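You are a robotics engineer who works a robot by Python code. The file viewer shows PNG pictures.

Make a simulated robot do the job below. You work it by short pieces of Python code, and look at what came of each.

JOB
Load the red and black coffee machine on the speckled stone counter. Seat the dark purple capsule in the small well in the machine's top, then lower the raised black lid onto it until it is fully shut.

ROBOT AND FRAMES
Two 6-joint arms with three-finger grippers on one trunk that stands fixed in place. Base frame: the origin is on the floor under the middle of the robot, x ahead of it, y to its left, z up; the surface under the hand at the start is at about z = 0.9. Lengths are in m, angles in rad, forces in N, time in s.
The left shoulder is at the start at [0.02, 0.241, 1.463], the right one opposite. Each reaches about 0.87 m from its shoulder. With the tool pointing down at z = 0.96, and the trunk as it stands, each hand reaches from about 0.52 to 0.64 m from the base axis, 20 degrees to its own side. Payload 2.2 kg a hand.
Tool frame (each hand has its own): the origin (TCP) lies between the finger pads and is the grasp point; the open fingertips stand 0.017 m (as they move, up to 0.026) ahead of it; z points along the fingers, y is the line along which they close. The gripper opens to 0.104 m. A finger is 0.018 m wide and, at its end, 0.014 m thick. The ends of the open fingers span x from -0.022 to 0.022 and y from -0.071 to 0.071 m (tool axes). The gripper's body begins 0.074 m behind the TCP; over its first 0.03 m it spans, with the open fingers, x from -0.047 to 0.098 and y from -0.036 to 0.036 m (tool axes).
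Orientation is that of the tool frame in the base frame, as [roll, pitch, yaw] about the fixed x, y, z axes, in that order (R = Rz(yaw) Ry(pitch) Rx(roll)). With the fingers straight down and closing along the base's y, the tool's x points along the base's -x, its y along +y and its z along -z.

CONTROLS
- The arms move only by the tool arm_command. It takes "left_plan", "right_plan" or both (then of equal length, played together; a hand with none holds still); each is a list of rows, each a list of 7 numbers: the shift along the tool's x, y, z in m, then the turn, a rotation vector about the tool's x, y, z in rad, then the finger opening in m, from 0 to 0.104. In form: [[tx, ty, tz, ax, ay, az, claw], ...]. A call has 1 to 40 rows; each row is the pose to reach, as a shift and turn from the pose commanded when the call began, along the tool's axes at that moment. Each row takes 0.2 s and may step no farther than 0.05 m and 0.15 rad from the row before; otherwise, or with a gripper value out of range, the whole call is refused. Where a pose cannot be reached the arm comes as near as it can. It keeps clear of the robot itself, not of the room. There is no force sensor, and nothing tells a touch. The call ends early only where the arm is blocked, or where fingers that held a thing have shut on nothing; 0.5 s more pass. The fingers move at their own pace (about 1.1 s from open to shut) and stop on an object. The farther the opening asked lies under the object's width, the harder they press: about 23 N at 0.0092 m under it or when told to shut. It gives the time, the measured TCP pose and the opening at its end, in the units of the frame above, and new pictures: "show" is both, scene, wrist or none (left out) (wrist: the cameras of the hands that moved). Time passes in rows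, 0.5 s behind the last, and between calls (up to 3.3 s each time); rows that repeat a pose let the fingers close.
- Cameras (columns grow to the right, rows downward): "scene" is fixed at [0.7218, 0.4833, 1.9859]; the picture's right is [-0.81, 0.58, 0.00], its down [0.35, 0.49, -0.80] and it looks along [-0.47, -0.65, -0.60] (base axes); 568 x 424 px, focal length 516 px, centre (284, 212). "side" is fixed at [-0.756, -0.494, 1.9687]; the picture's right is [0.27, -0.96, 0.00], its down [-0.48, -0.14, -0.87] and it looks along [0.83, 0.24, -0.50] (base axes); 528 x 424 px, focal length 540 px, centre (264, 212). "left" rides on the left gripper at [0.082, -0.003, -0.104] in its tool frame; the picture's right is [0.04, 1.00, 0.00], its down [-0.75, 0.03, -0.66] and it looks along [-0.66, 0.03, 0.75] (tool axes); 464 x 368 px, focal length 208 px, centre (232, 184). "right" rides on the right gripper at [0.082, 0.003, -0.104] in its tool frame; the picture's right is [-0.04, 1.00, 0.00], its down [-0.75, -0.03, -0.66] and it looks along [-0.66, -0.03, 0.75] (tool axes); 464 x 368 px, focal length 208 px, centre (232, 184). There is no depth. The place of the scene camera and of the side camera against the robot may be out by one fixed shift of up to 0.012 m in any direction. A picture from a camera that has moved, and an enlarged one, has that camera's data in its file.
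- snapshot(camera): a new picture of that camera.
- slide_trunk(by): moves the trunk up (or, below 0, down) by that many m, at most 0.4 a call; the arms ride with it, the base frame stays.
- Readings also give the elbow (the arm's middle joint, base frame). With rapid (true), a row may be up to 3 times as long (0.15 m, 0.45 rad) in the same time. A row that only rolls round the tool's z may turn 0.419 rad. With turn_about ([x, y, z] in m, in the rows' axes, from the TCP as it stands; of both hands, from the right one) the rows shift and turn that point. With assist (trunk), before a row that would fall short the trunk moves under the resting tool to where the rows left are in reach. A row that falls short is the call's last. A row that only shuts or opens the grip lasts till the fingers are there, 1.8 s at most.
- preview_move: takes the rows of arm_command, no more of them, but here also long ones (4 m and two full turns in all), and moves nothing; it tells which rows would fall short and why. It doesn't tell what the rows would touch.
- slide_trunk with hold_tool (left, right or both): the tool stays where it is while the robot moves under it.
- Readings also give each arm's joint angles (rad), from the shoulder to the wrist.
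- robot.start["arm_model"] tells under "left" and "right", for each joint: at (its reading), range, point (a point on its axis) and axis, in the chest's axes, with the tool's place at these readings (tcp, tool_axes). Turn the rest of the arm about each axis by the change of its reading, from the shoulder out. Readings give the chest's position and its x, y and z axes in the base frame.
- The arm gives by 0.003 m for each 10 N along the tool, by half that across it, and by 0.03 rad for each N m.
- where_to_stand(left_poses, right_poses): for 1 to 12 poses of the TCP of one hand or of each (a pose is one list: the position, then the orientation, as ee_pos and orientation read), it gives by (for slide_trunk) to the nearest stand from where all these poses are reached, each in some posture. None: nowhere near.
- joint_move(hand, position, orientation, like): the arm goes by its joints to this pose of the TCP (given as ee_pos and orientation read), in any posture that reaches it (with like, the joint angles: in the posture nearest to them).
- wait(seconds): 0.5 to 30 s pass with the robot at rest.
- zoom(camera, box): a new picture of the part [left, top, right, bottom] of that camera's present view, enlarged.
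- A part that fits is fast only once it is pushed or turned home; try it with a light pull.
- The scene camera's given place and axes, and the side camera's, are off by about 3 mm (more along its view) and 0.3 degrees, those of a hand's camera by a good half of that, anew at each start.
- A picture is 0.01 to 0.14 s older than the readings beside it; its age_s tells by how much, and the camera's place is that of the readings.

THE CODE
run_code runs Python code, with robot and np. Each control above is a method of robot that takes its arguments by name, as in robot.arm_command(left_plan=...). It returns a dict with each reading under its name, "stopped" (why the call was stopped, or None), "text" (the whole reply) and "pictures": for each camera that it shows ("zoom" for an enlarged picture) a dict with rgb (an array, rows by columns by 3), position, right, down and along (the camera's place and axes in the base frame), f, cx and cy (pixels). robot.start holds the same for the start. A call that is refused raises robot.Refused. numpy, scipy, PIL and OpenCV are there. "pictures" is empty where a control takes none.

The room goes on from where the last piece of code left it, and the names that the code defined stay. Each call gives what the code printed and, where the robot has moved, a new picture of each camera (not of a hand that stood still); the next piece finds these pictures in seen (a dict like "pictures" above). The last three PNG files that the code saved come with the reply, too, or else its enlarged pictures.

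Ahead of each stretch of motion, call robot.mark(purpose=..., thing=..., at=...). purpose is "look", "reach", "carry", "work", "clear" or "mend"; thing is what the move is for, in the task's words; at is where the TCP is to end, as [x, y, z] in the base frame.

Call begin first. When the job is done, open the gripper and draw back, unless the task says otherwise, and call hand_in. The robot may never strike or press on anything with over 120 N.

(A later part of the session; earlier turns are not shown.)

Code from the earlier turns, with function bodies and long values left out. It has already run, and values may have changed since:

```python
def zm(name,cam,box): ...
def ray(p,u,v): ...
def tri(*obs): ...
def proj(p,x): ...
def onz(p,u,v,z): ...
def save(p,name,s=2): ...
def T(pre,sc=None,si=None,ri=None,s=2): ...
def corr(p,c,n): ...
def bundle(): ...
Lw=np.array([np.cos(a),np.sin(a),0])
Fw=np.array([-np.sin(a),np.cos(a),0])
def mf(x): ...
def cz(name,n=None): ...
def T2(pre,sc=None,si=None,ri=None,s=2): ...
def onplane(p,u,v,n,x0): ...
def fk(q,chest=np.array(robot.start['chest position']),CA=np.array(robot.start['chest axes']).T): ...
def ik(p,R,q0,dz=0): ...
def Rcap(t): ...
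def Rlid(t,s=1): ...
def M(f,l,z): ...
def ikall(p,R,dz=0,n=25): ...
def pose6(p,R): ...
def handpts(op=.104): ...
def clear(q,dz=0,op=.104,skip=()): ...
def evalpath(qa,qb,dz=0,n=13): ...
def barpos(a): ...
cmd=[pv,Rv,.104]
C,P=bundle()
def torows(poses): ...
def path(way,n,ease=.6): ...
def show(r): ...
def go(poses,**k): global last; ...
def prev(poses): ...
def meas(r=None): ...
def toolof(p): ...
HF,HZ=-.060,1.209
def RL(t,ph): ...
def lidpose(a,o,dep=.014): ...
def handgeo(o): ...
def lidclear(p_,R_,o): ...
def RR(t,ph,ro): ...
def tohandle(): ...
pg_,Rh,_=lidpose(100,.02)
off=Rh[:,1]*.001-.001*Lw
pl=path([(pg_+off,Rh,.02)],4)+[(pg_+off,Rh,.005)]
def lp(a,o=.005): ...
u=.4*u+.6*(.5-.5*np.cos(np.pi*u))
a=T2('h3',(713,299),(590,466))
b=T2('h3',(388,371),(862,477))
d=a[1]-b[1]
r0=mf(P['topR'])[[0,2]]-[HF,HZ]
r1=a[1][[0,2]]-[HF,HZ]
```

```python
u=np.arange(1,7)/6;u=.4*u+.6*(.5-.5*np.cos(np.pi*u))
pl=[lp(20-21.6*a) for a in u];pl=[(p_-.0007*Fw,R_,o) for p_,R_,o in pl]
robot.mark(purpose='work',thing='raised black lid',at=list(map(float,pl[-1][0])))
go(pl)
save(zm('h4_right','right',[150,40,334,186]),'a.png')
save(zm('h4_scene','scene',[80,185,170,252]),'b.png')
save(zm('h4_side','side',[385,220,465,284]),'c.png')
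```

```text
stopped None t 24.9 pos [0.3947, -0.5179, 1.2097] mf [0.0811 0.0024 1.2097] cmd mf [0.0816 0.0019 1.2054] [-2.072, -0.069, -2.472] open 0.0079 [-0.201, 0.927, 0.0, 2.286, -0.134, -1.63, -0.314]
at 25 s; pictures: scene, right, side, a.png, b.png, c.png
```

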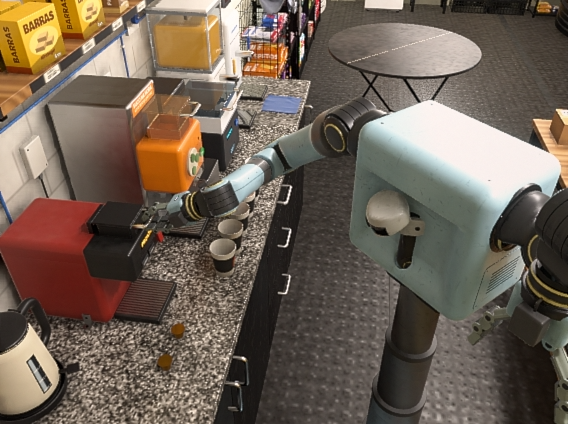

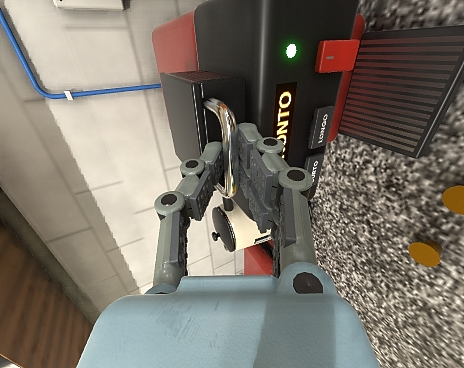

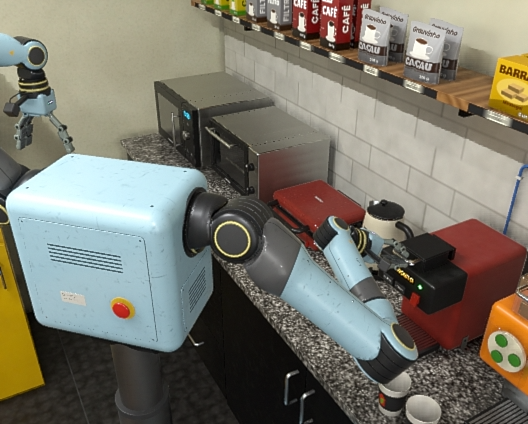

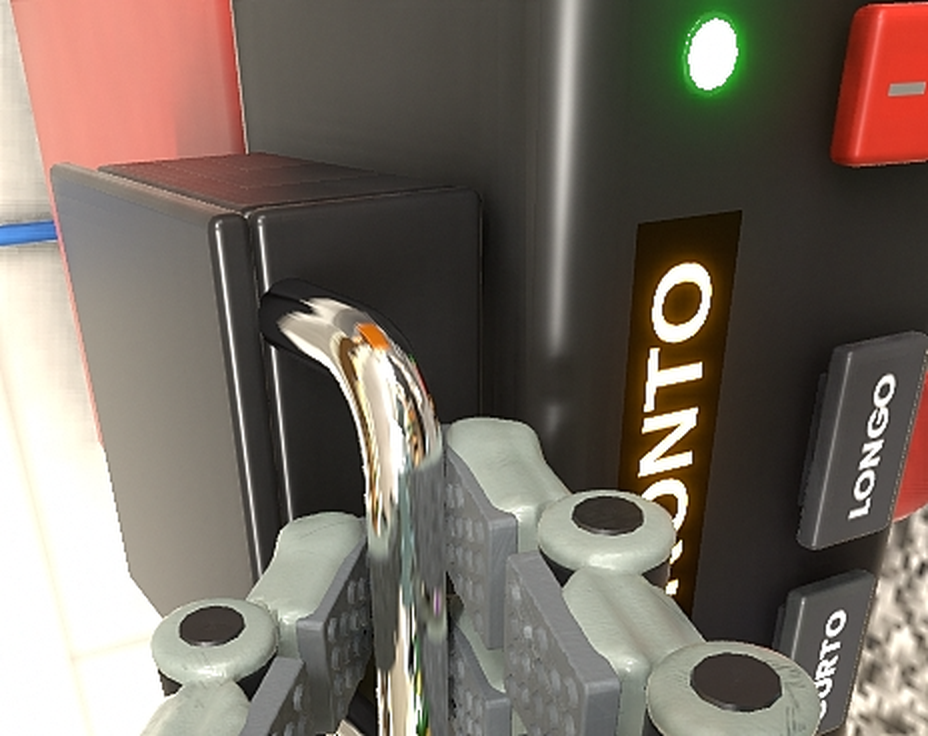

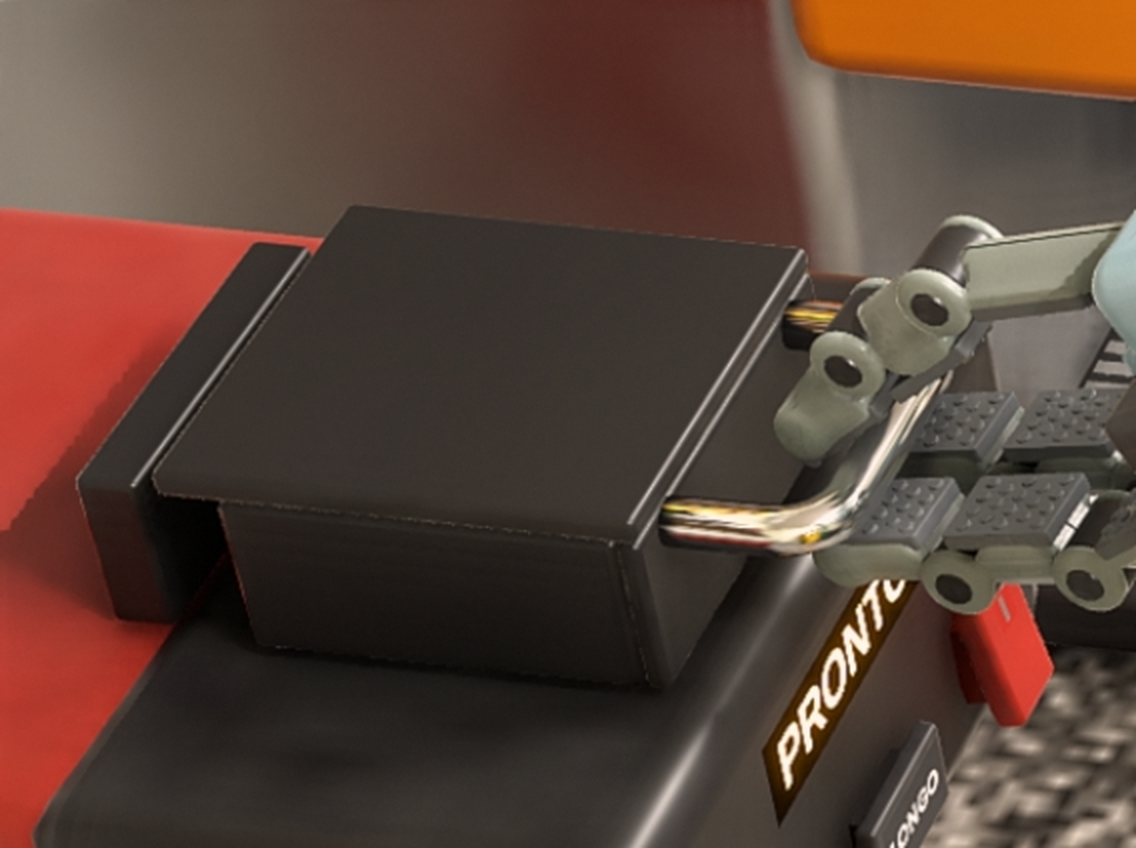

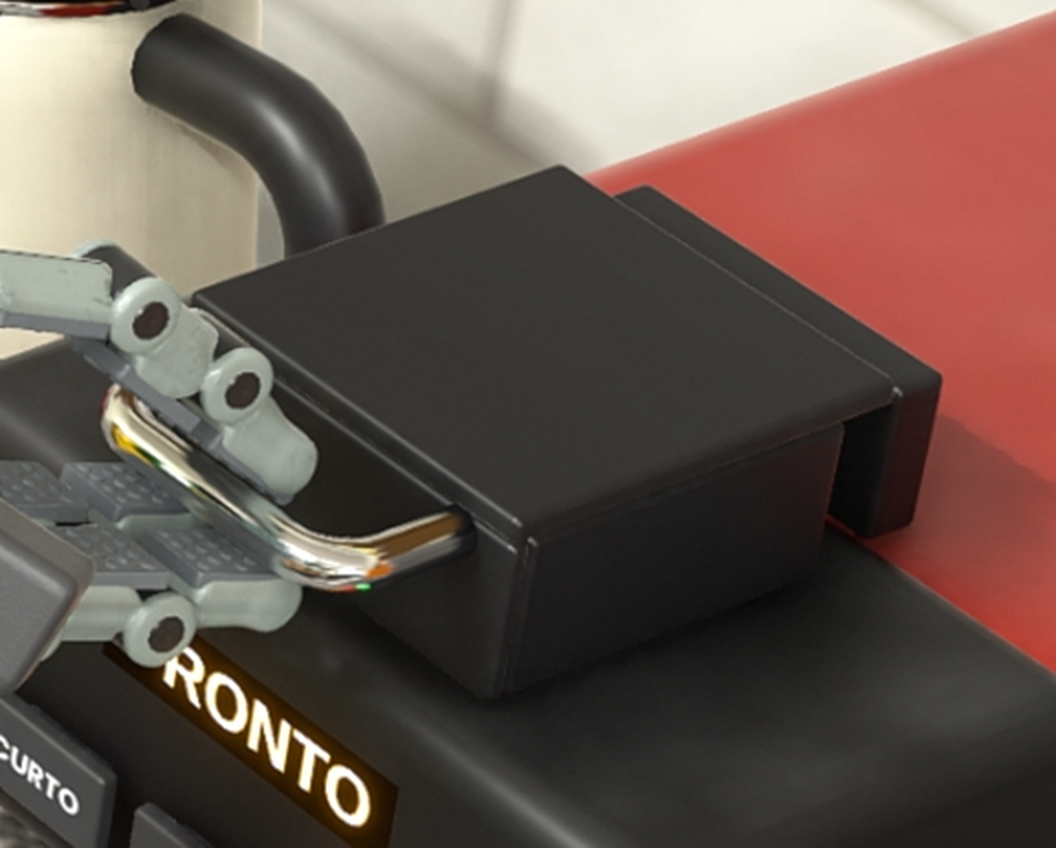

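```python
cs={'FR':((806,249),(521,523)),'BR':((351,205),(894,388)),'FL':((630,526),(192,293)),'BL':((152,474),(559,164))}
cc={k:T2('h4',*v)[1] for k,v in cs.items()};print(cc)
d=cc['FR']+cc['FL']-cc['BR']-cc['BL'];print('angle',np.degrees(np.arctan2(d[2],d[0])))
keep=list(cmd)
prel=cmd[0]+[0,0,.003];Re=cmd[1];cmd[:]=[prel,Re,.028]
back=path([(prel-Re[:,2]*.03,Re,.03),(M(.16,.04,1.255),RL(45,4),.07)],8)
cmd[:]=keep;q=last['right_joint angles']
for p_,R_,o in back:
    q,e,_=ik(p_,R_,q);print(mf(p_),round(o,3),q.round(2),round(e,4),clear(q,0,o,('lid',)))
prev([(prel,Re,.028)]+back);
```

```text
{'FR': array([ 0.0362, -0.0449,  1.2121]), 'BR': array([-0.0599, -0.0448,  1.2113]), 'FL': array([0.0362, 0.0446, 1.2119]), 'BL': array([-0.0597,  0.0447,  1.2123])}
angle 0.15060012069995204
[0.0913 0.0031 1.2139] 0.029 [-0.2   0.93  0.    2.32 -0.13 -1.67 -0.31] 0.0 (np.float64(0.024), 'hand', 'head')
[0.1051 0.0055 1.2217] 0.03 [-0.2   0.91  0.    2.37 -0.14 -1.72 -0.34] 0.0 (np.float64(0.038), 'hand', 'head')
[0.1185 0.0096 1.2296] 0.036 [-0.18  0.92  0.    2.42 -0.08 -1.78 -0.34] 0.0 (np.float64(0.055), 'hand', 'head')
[0.1324 0.0152 1.2378] 0.045 [-0.14  0.93  0.    2.46  0.01 -1.86 -0.35] 0.0 (np.float64(0.074), 'hand', 'head')
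[0.1444 0.0221 1.245 ] 0.053 [-0.08  0.91  0.    2.49  0.08 -1.93 -0.38] 0.0 (np.float64(0.089), 'hand', 'head')
[0.153  0.0293 1.2503] 0.06 [-0.02  0.88  0.    2.5   0.13 -1.99 -0.42] 0.0 (np.float64(0.097), 'hand', 'head')
[0.1579 0.0357 1.2535] 0.066 [ 0.01  0.9   0.    2.5   0.21 -2.01 -0.4 ] 0.0039 (np.float64(0.099), 'hand', 'head')
[0.16  0.04  1.255] 0.07 [ 0.02  0.92  0.    2.5   0.27 -2.01 -0.37] 0.0068 (np.float64(0.1), 'hand', 'head')
right hand would fall short: row 8, 9 (row 8: joint 3, 5 at its end (1 is at the shoulder); short by 0.007 m and 0.017 rad; another posture of the arm reaches the last pose; with assist the robot looks for a place from which the rows are in reach)
at 25 s; pictures: scene, side
```

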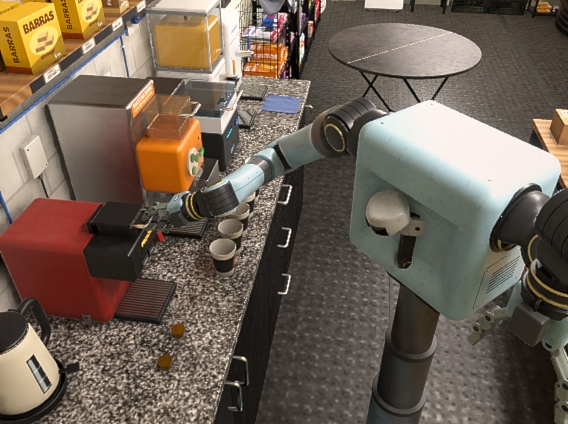

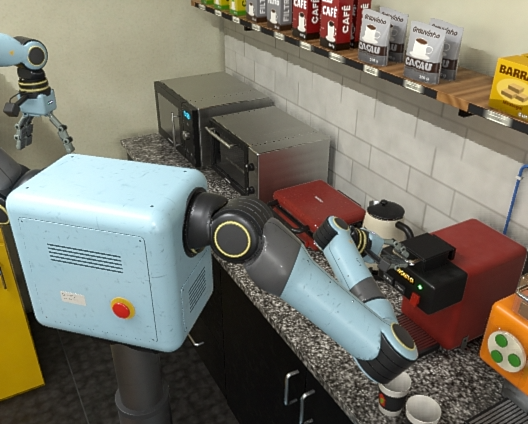

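```python
res=[]
for f in(.16,.18,.2):
  for l in(.02,.04,.06):
    for z in(1.24,1.27):
      for t in(20,28,36):
        for ph in(-5,0,5):
            q,e,_=ik(M(f,l,z),RL(t,ph),[-.1,1,0,2.4,.4,-1.85,-.2])
            if e<1e-4 and q[3]<2.47 and q[5]>-1.95 and q[1]<1.3: res.append((float(clear(q,0,.08,('lid',))[0]),f,l,z,t,ph,q.round(2)))
res.sort(key=lambda r:-r[0])
for r in res[:8]: print(r)
_,f,l,z,t,ph,_=res[0]
keep=list(cmd);cmd[:]=[prel,Re,.028]
back=path([(prel-Re[:,2]*.035,Re,.03),(M(f,l,z),RL(t,ph),.08)],10,ease=.4)
cmd[:]=keep;q=last['right_joint angles']
for p_,R_,o in back:
    q,e,_=ik(p_,R_,q);print(mf(p_),round(o,3),q.round(2),round(e,4),clear(q,0,o,('lid',)),min(np.linalg.norm((mf(p_+R_@h)-mf(barpos(0)))[[0,2]]) for h in handgeo(o)).round(3))
prev([(prel,Re,.028)]+back);
```

```text
(0.109, 0.16, 0.04, 1.27, 36, 0, array([ 0.09,  1.17,  0.  ,  2.46,  0.71, -1.92, -0.15]))
(0.108, 0.2, 0.06, 1.27, 20, -5, array([ 0.2 ,  1.17,  0.  ,  2.42,  1.08, -1.92, -0.08]))
(0.107, 0.16, 0.06, 1.27, 36, -5, array([ 0.1 ,  1.14,  0.  ,  2.46,  0.71, -1.85, -0.17]))
(0.107, 0.18, 0.06, 1.27, 28, -5, array([ 0.16,  1.16,  0.  ,  2.45,  0.9 , -1.89, -0.12]))
(0.1, 0.16, 0.04, 1.27, 28, 0, array([ 0.15,  1.2 ,  0.  ,  2.39,  0.91, -1.91, -0.15]))
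(0.099, 0.16, 0.06, 1.27, 28, -5, array([ 0.17,  1.17,  0.  ,  2.38,  0.9 , -1.85, -0.17]))
(0.099, 0.18, 0.06, 1.27, 20, -5, array([ 0.21,  1.17,  0.  ,  2.36,  1.07, -1.89, -0.13]))
(0.093, 0.2, 0.04, 1.24, 20, 0, array([ 0.09,  1.18,  0.  ,  2.42,  1.  , -1.91, -0.08]))
[0.0936 0.0035 1.2148] 0.029 [-0.2   0.92  0.    2.33 -0.13 -1.68 -0.32] 0.0 (np.float64(0.026), 'hand', 'head') 0.014
[0.1071 0.0057 1.2224] 0.03 [-0.2   0.9   0.    2.38 -0.14 -1.73 -0.34] 0.0 (np.float64(0.04), 'hand', 'head') 0.02
[0.1176 0.0087 1.2299] 0.034 [-0.19  0.93  0.    2.42 -0.08 -1.78 -0.33] 0.0 (np.float64(0.053), 'hand', 'head') 0.031
[0.128  0.0125 1.2378] 0.041 [-0.16  0.99  0.    2.45  0.05 -1.83 -0.29] 0.0 (np.float64(0.069), 'hand', 'head') 0.044
[0.1381 0.0169 1.2457] 0.049 [-0.12  1.06  0.    2.48  0.2  -1.87 -0.23] 0.0 (np.float64(0.086), 'hand', 'head') 0.055
[0.1467 0.0217 1.2529] 0.056 [-0.08  1.11  0.    2.5   0.34 -1.89 -0.18] 0.0 (np.float64(0.095), 'hand', 'head') 0.065
[0.1533 0.0268 1.2591] 0.064 [-0.03  1.15  0.    2.5   0.47 -1.9  -0.15] 0.0 (np.float64(0.102), 'hand', 'head') 0.073
[0.1575 0.0317 1.264 ] 0.07 [ 0.01  1.17  0.    2.49  0.58 -1.91 -0.14] 0.0 (np.float64(0.106), 'hand', 'head') 0.078
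[0.1595 0.0362 1.2676] 0.076 [ 0.06  1.18  0.    2.48  0.66 -1.91 -0.14] 0.0 (np.float64(0.108), 'hand', 'head') 0.081
[0.16 0.04 1.27] 0.08 [ 0.09  1.17  0.    2.46  0.71 -1.92 -0.15] 0.0 (np.float64(0.109), 'hand', 'head') 0.082
every row is in reach
at 25 s; pictures: scene, side
```

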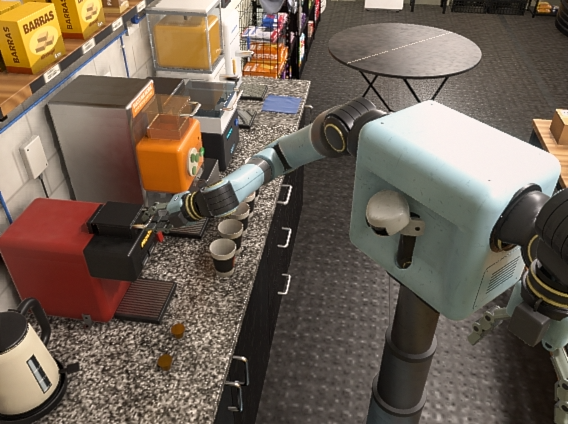

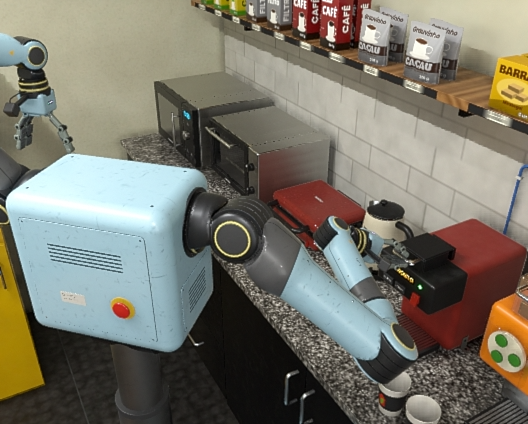

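```python
keep=list(cmd);cmd[:]=[prel,Re,.028]
back2=path([(prel-Re[:,2]*.035,Re,.03),(M(.195,.06,1.27),RL(21,-5),.10)],11,ease=.4)
cmd[:]=keep
head=[(prel,Re,.005),(prel,Re,.028)]
if 'every row' in prev(head+back2)['text']: back=back2
robot.mark(purpose='clear',thing='raised black lid',at=list(map(float,back[-1][0])))
go(head+back)
save(zm('e_scene','scene',[80,185,170,252]),'b.png')
save(zm('e_side','side',[385,220,465,284]),'c.png')
save(zm('e2_scene','scene',[60,150,190,290]),'a.png')
```

```text
right hand would fall short: row 8, 9 (row 8: joint 3 at its end (1 is at the shoulder); short by 0.017 m and 0.087 rad; another posture of the arm reaches the last pose; with assist the robot looks for a place from which the rows are in reach)
stopped None t 28.6 pos [0.3661, -0.4348, 1.2698] mf [0.1601 0.0409 1.2698] cmd mf [0.16 0.04 1.27] [-2.511, 0.002, -2.359] open 0.0797 [0.106, 1.143, 0.0, 2.463, 0.696, -1.943, -0.171]
at 29 s; pictures: scene, right, side, b.png, c.png, a.png
```

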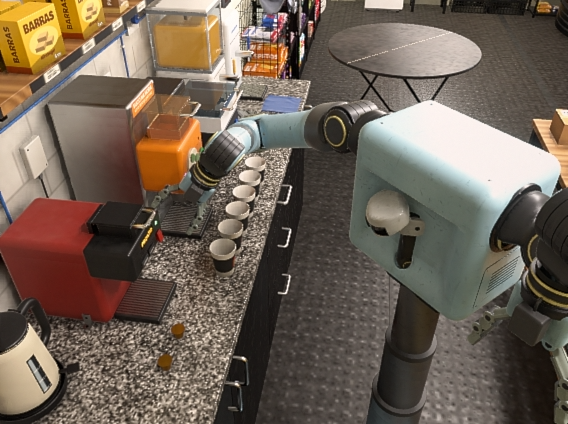

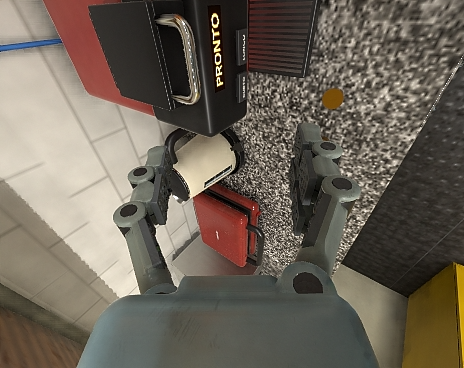

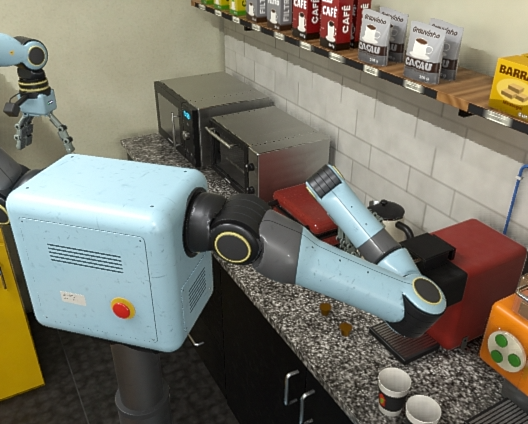

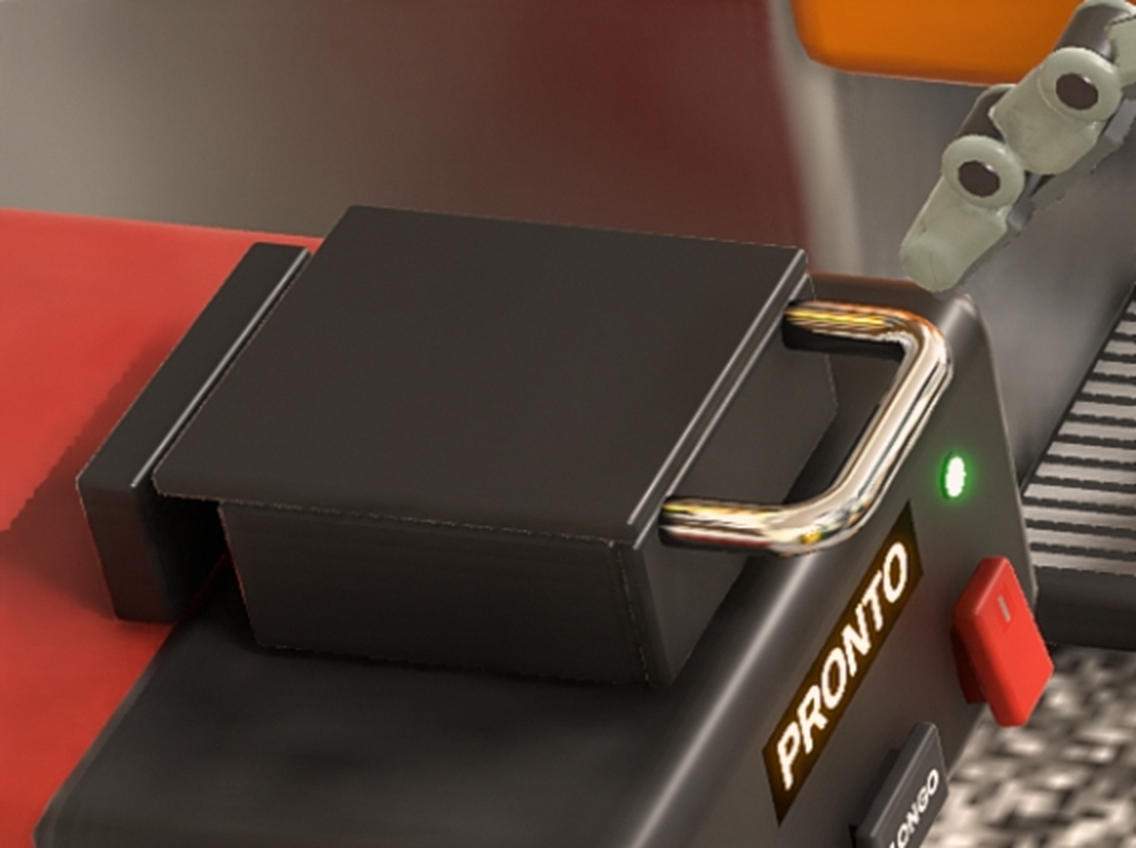

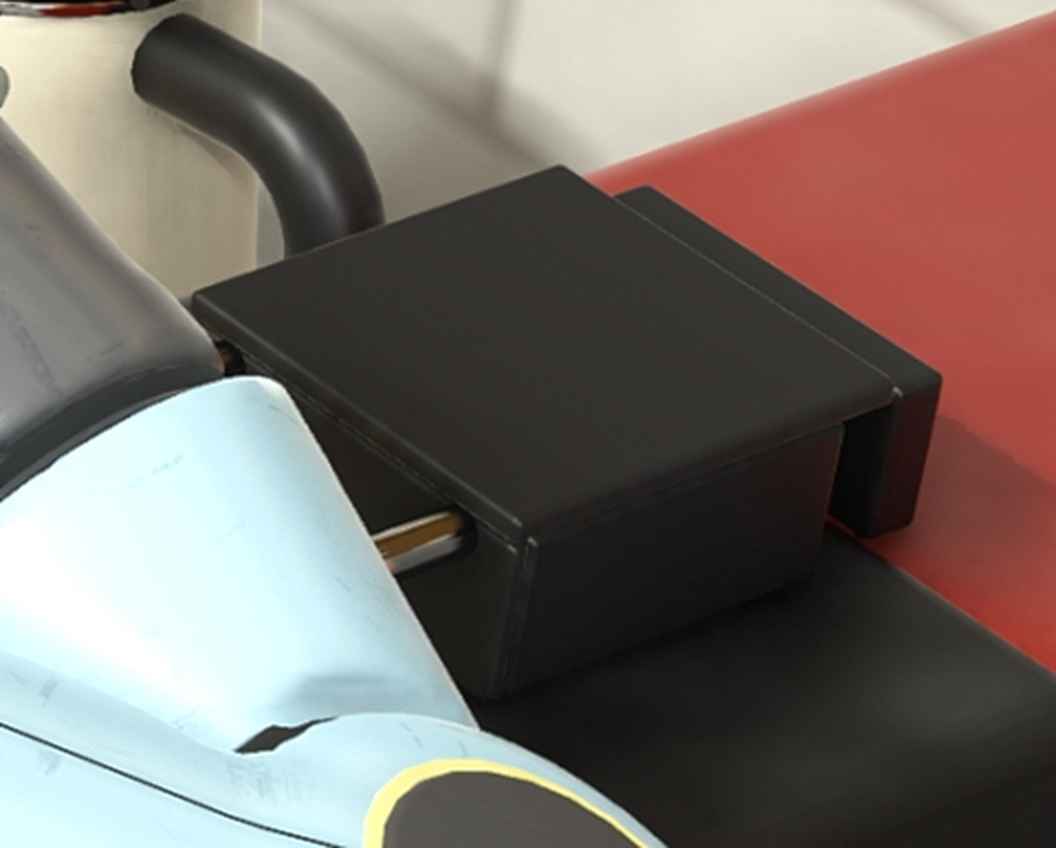

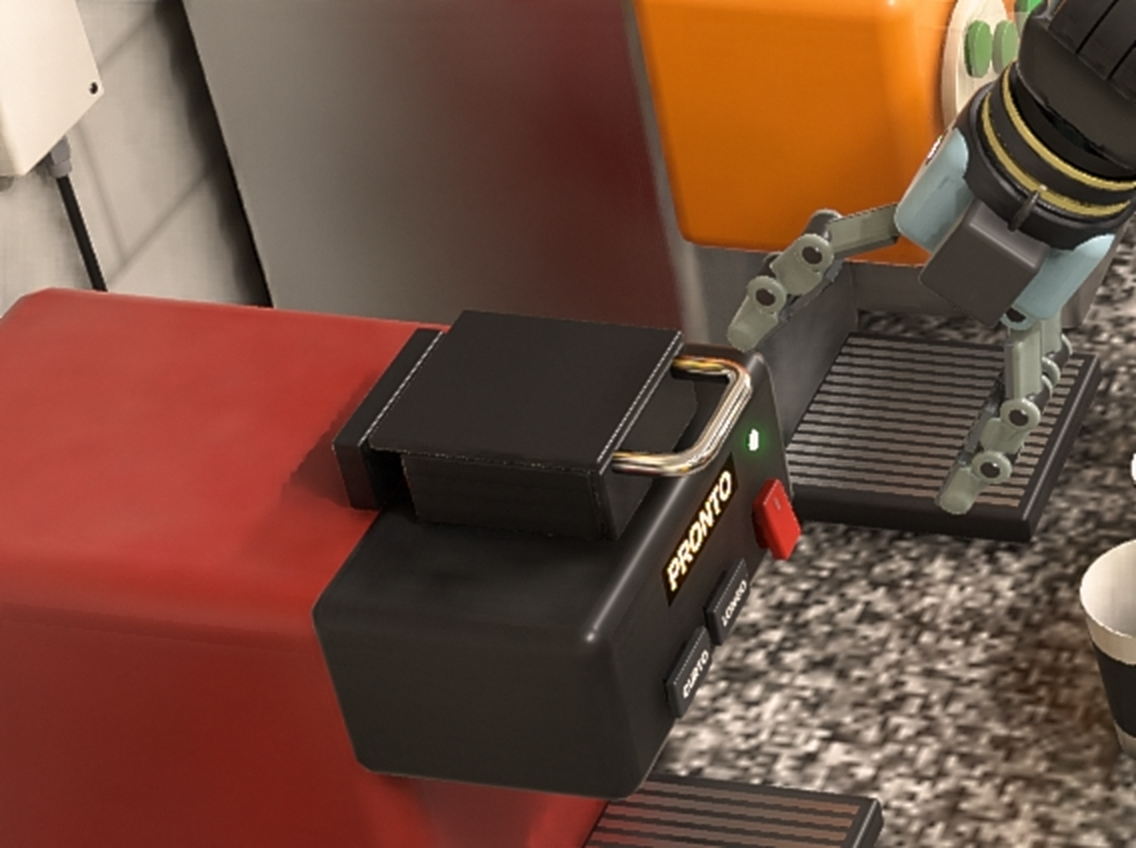

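Request:
hand_in()

```text
Handed in.
```

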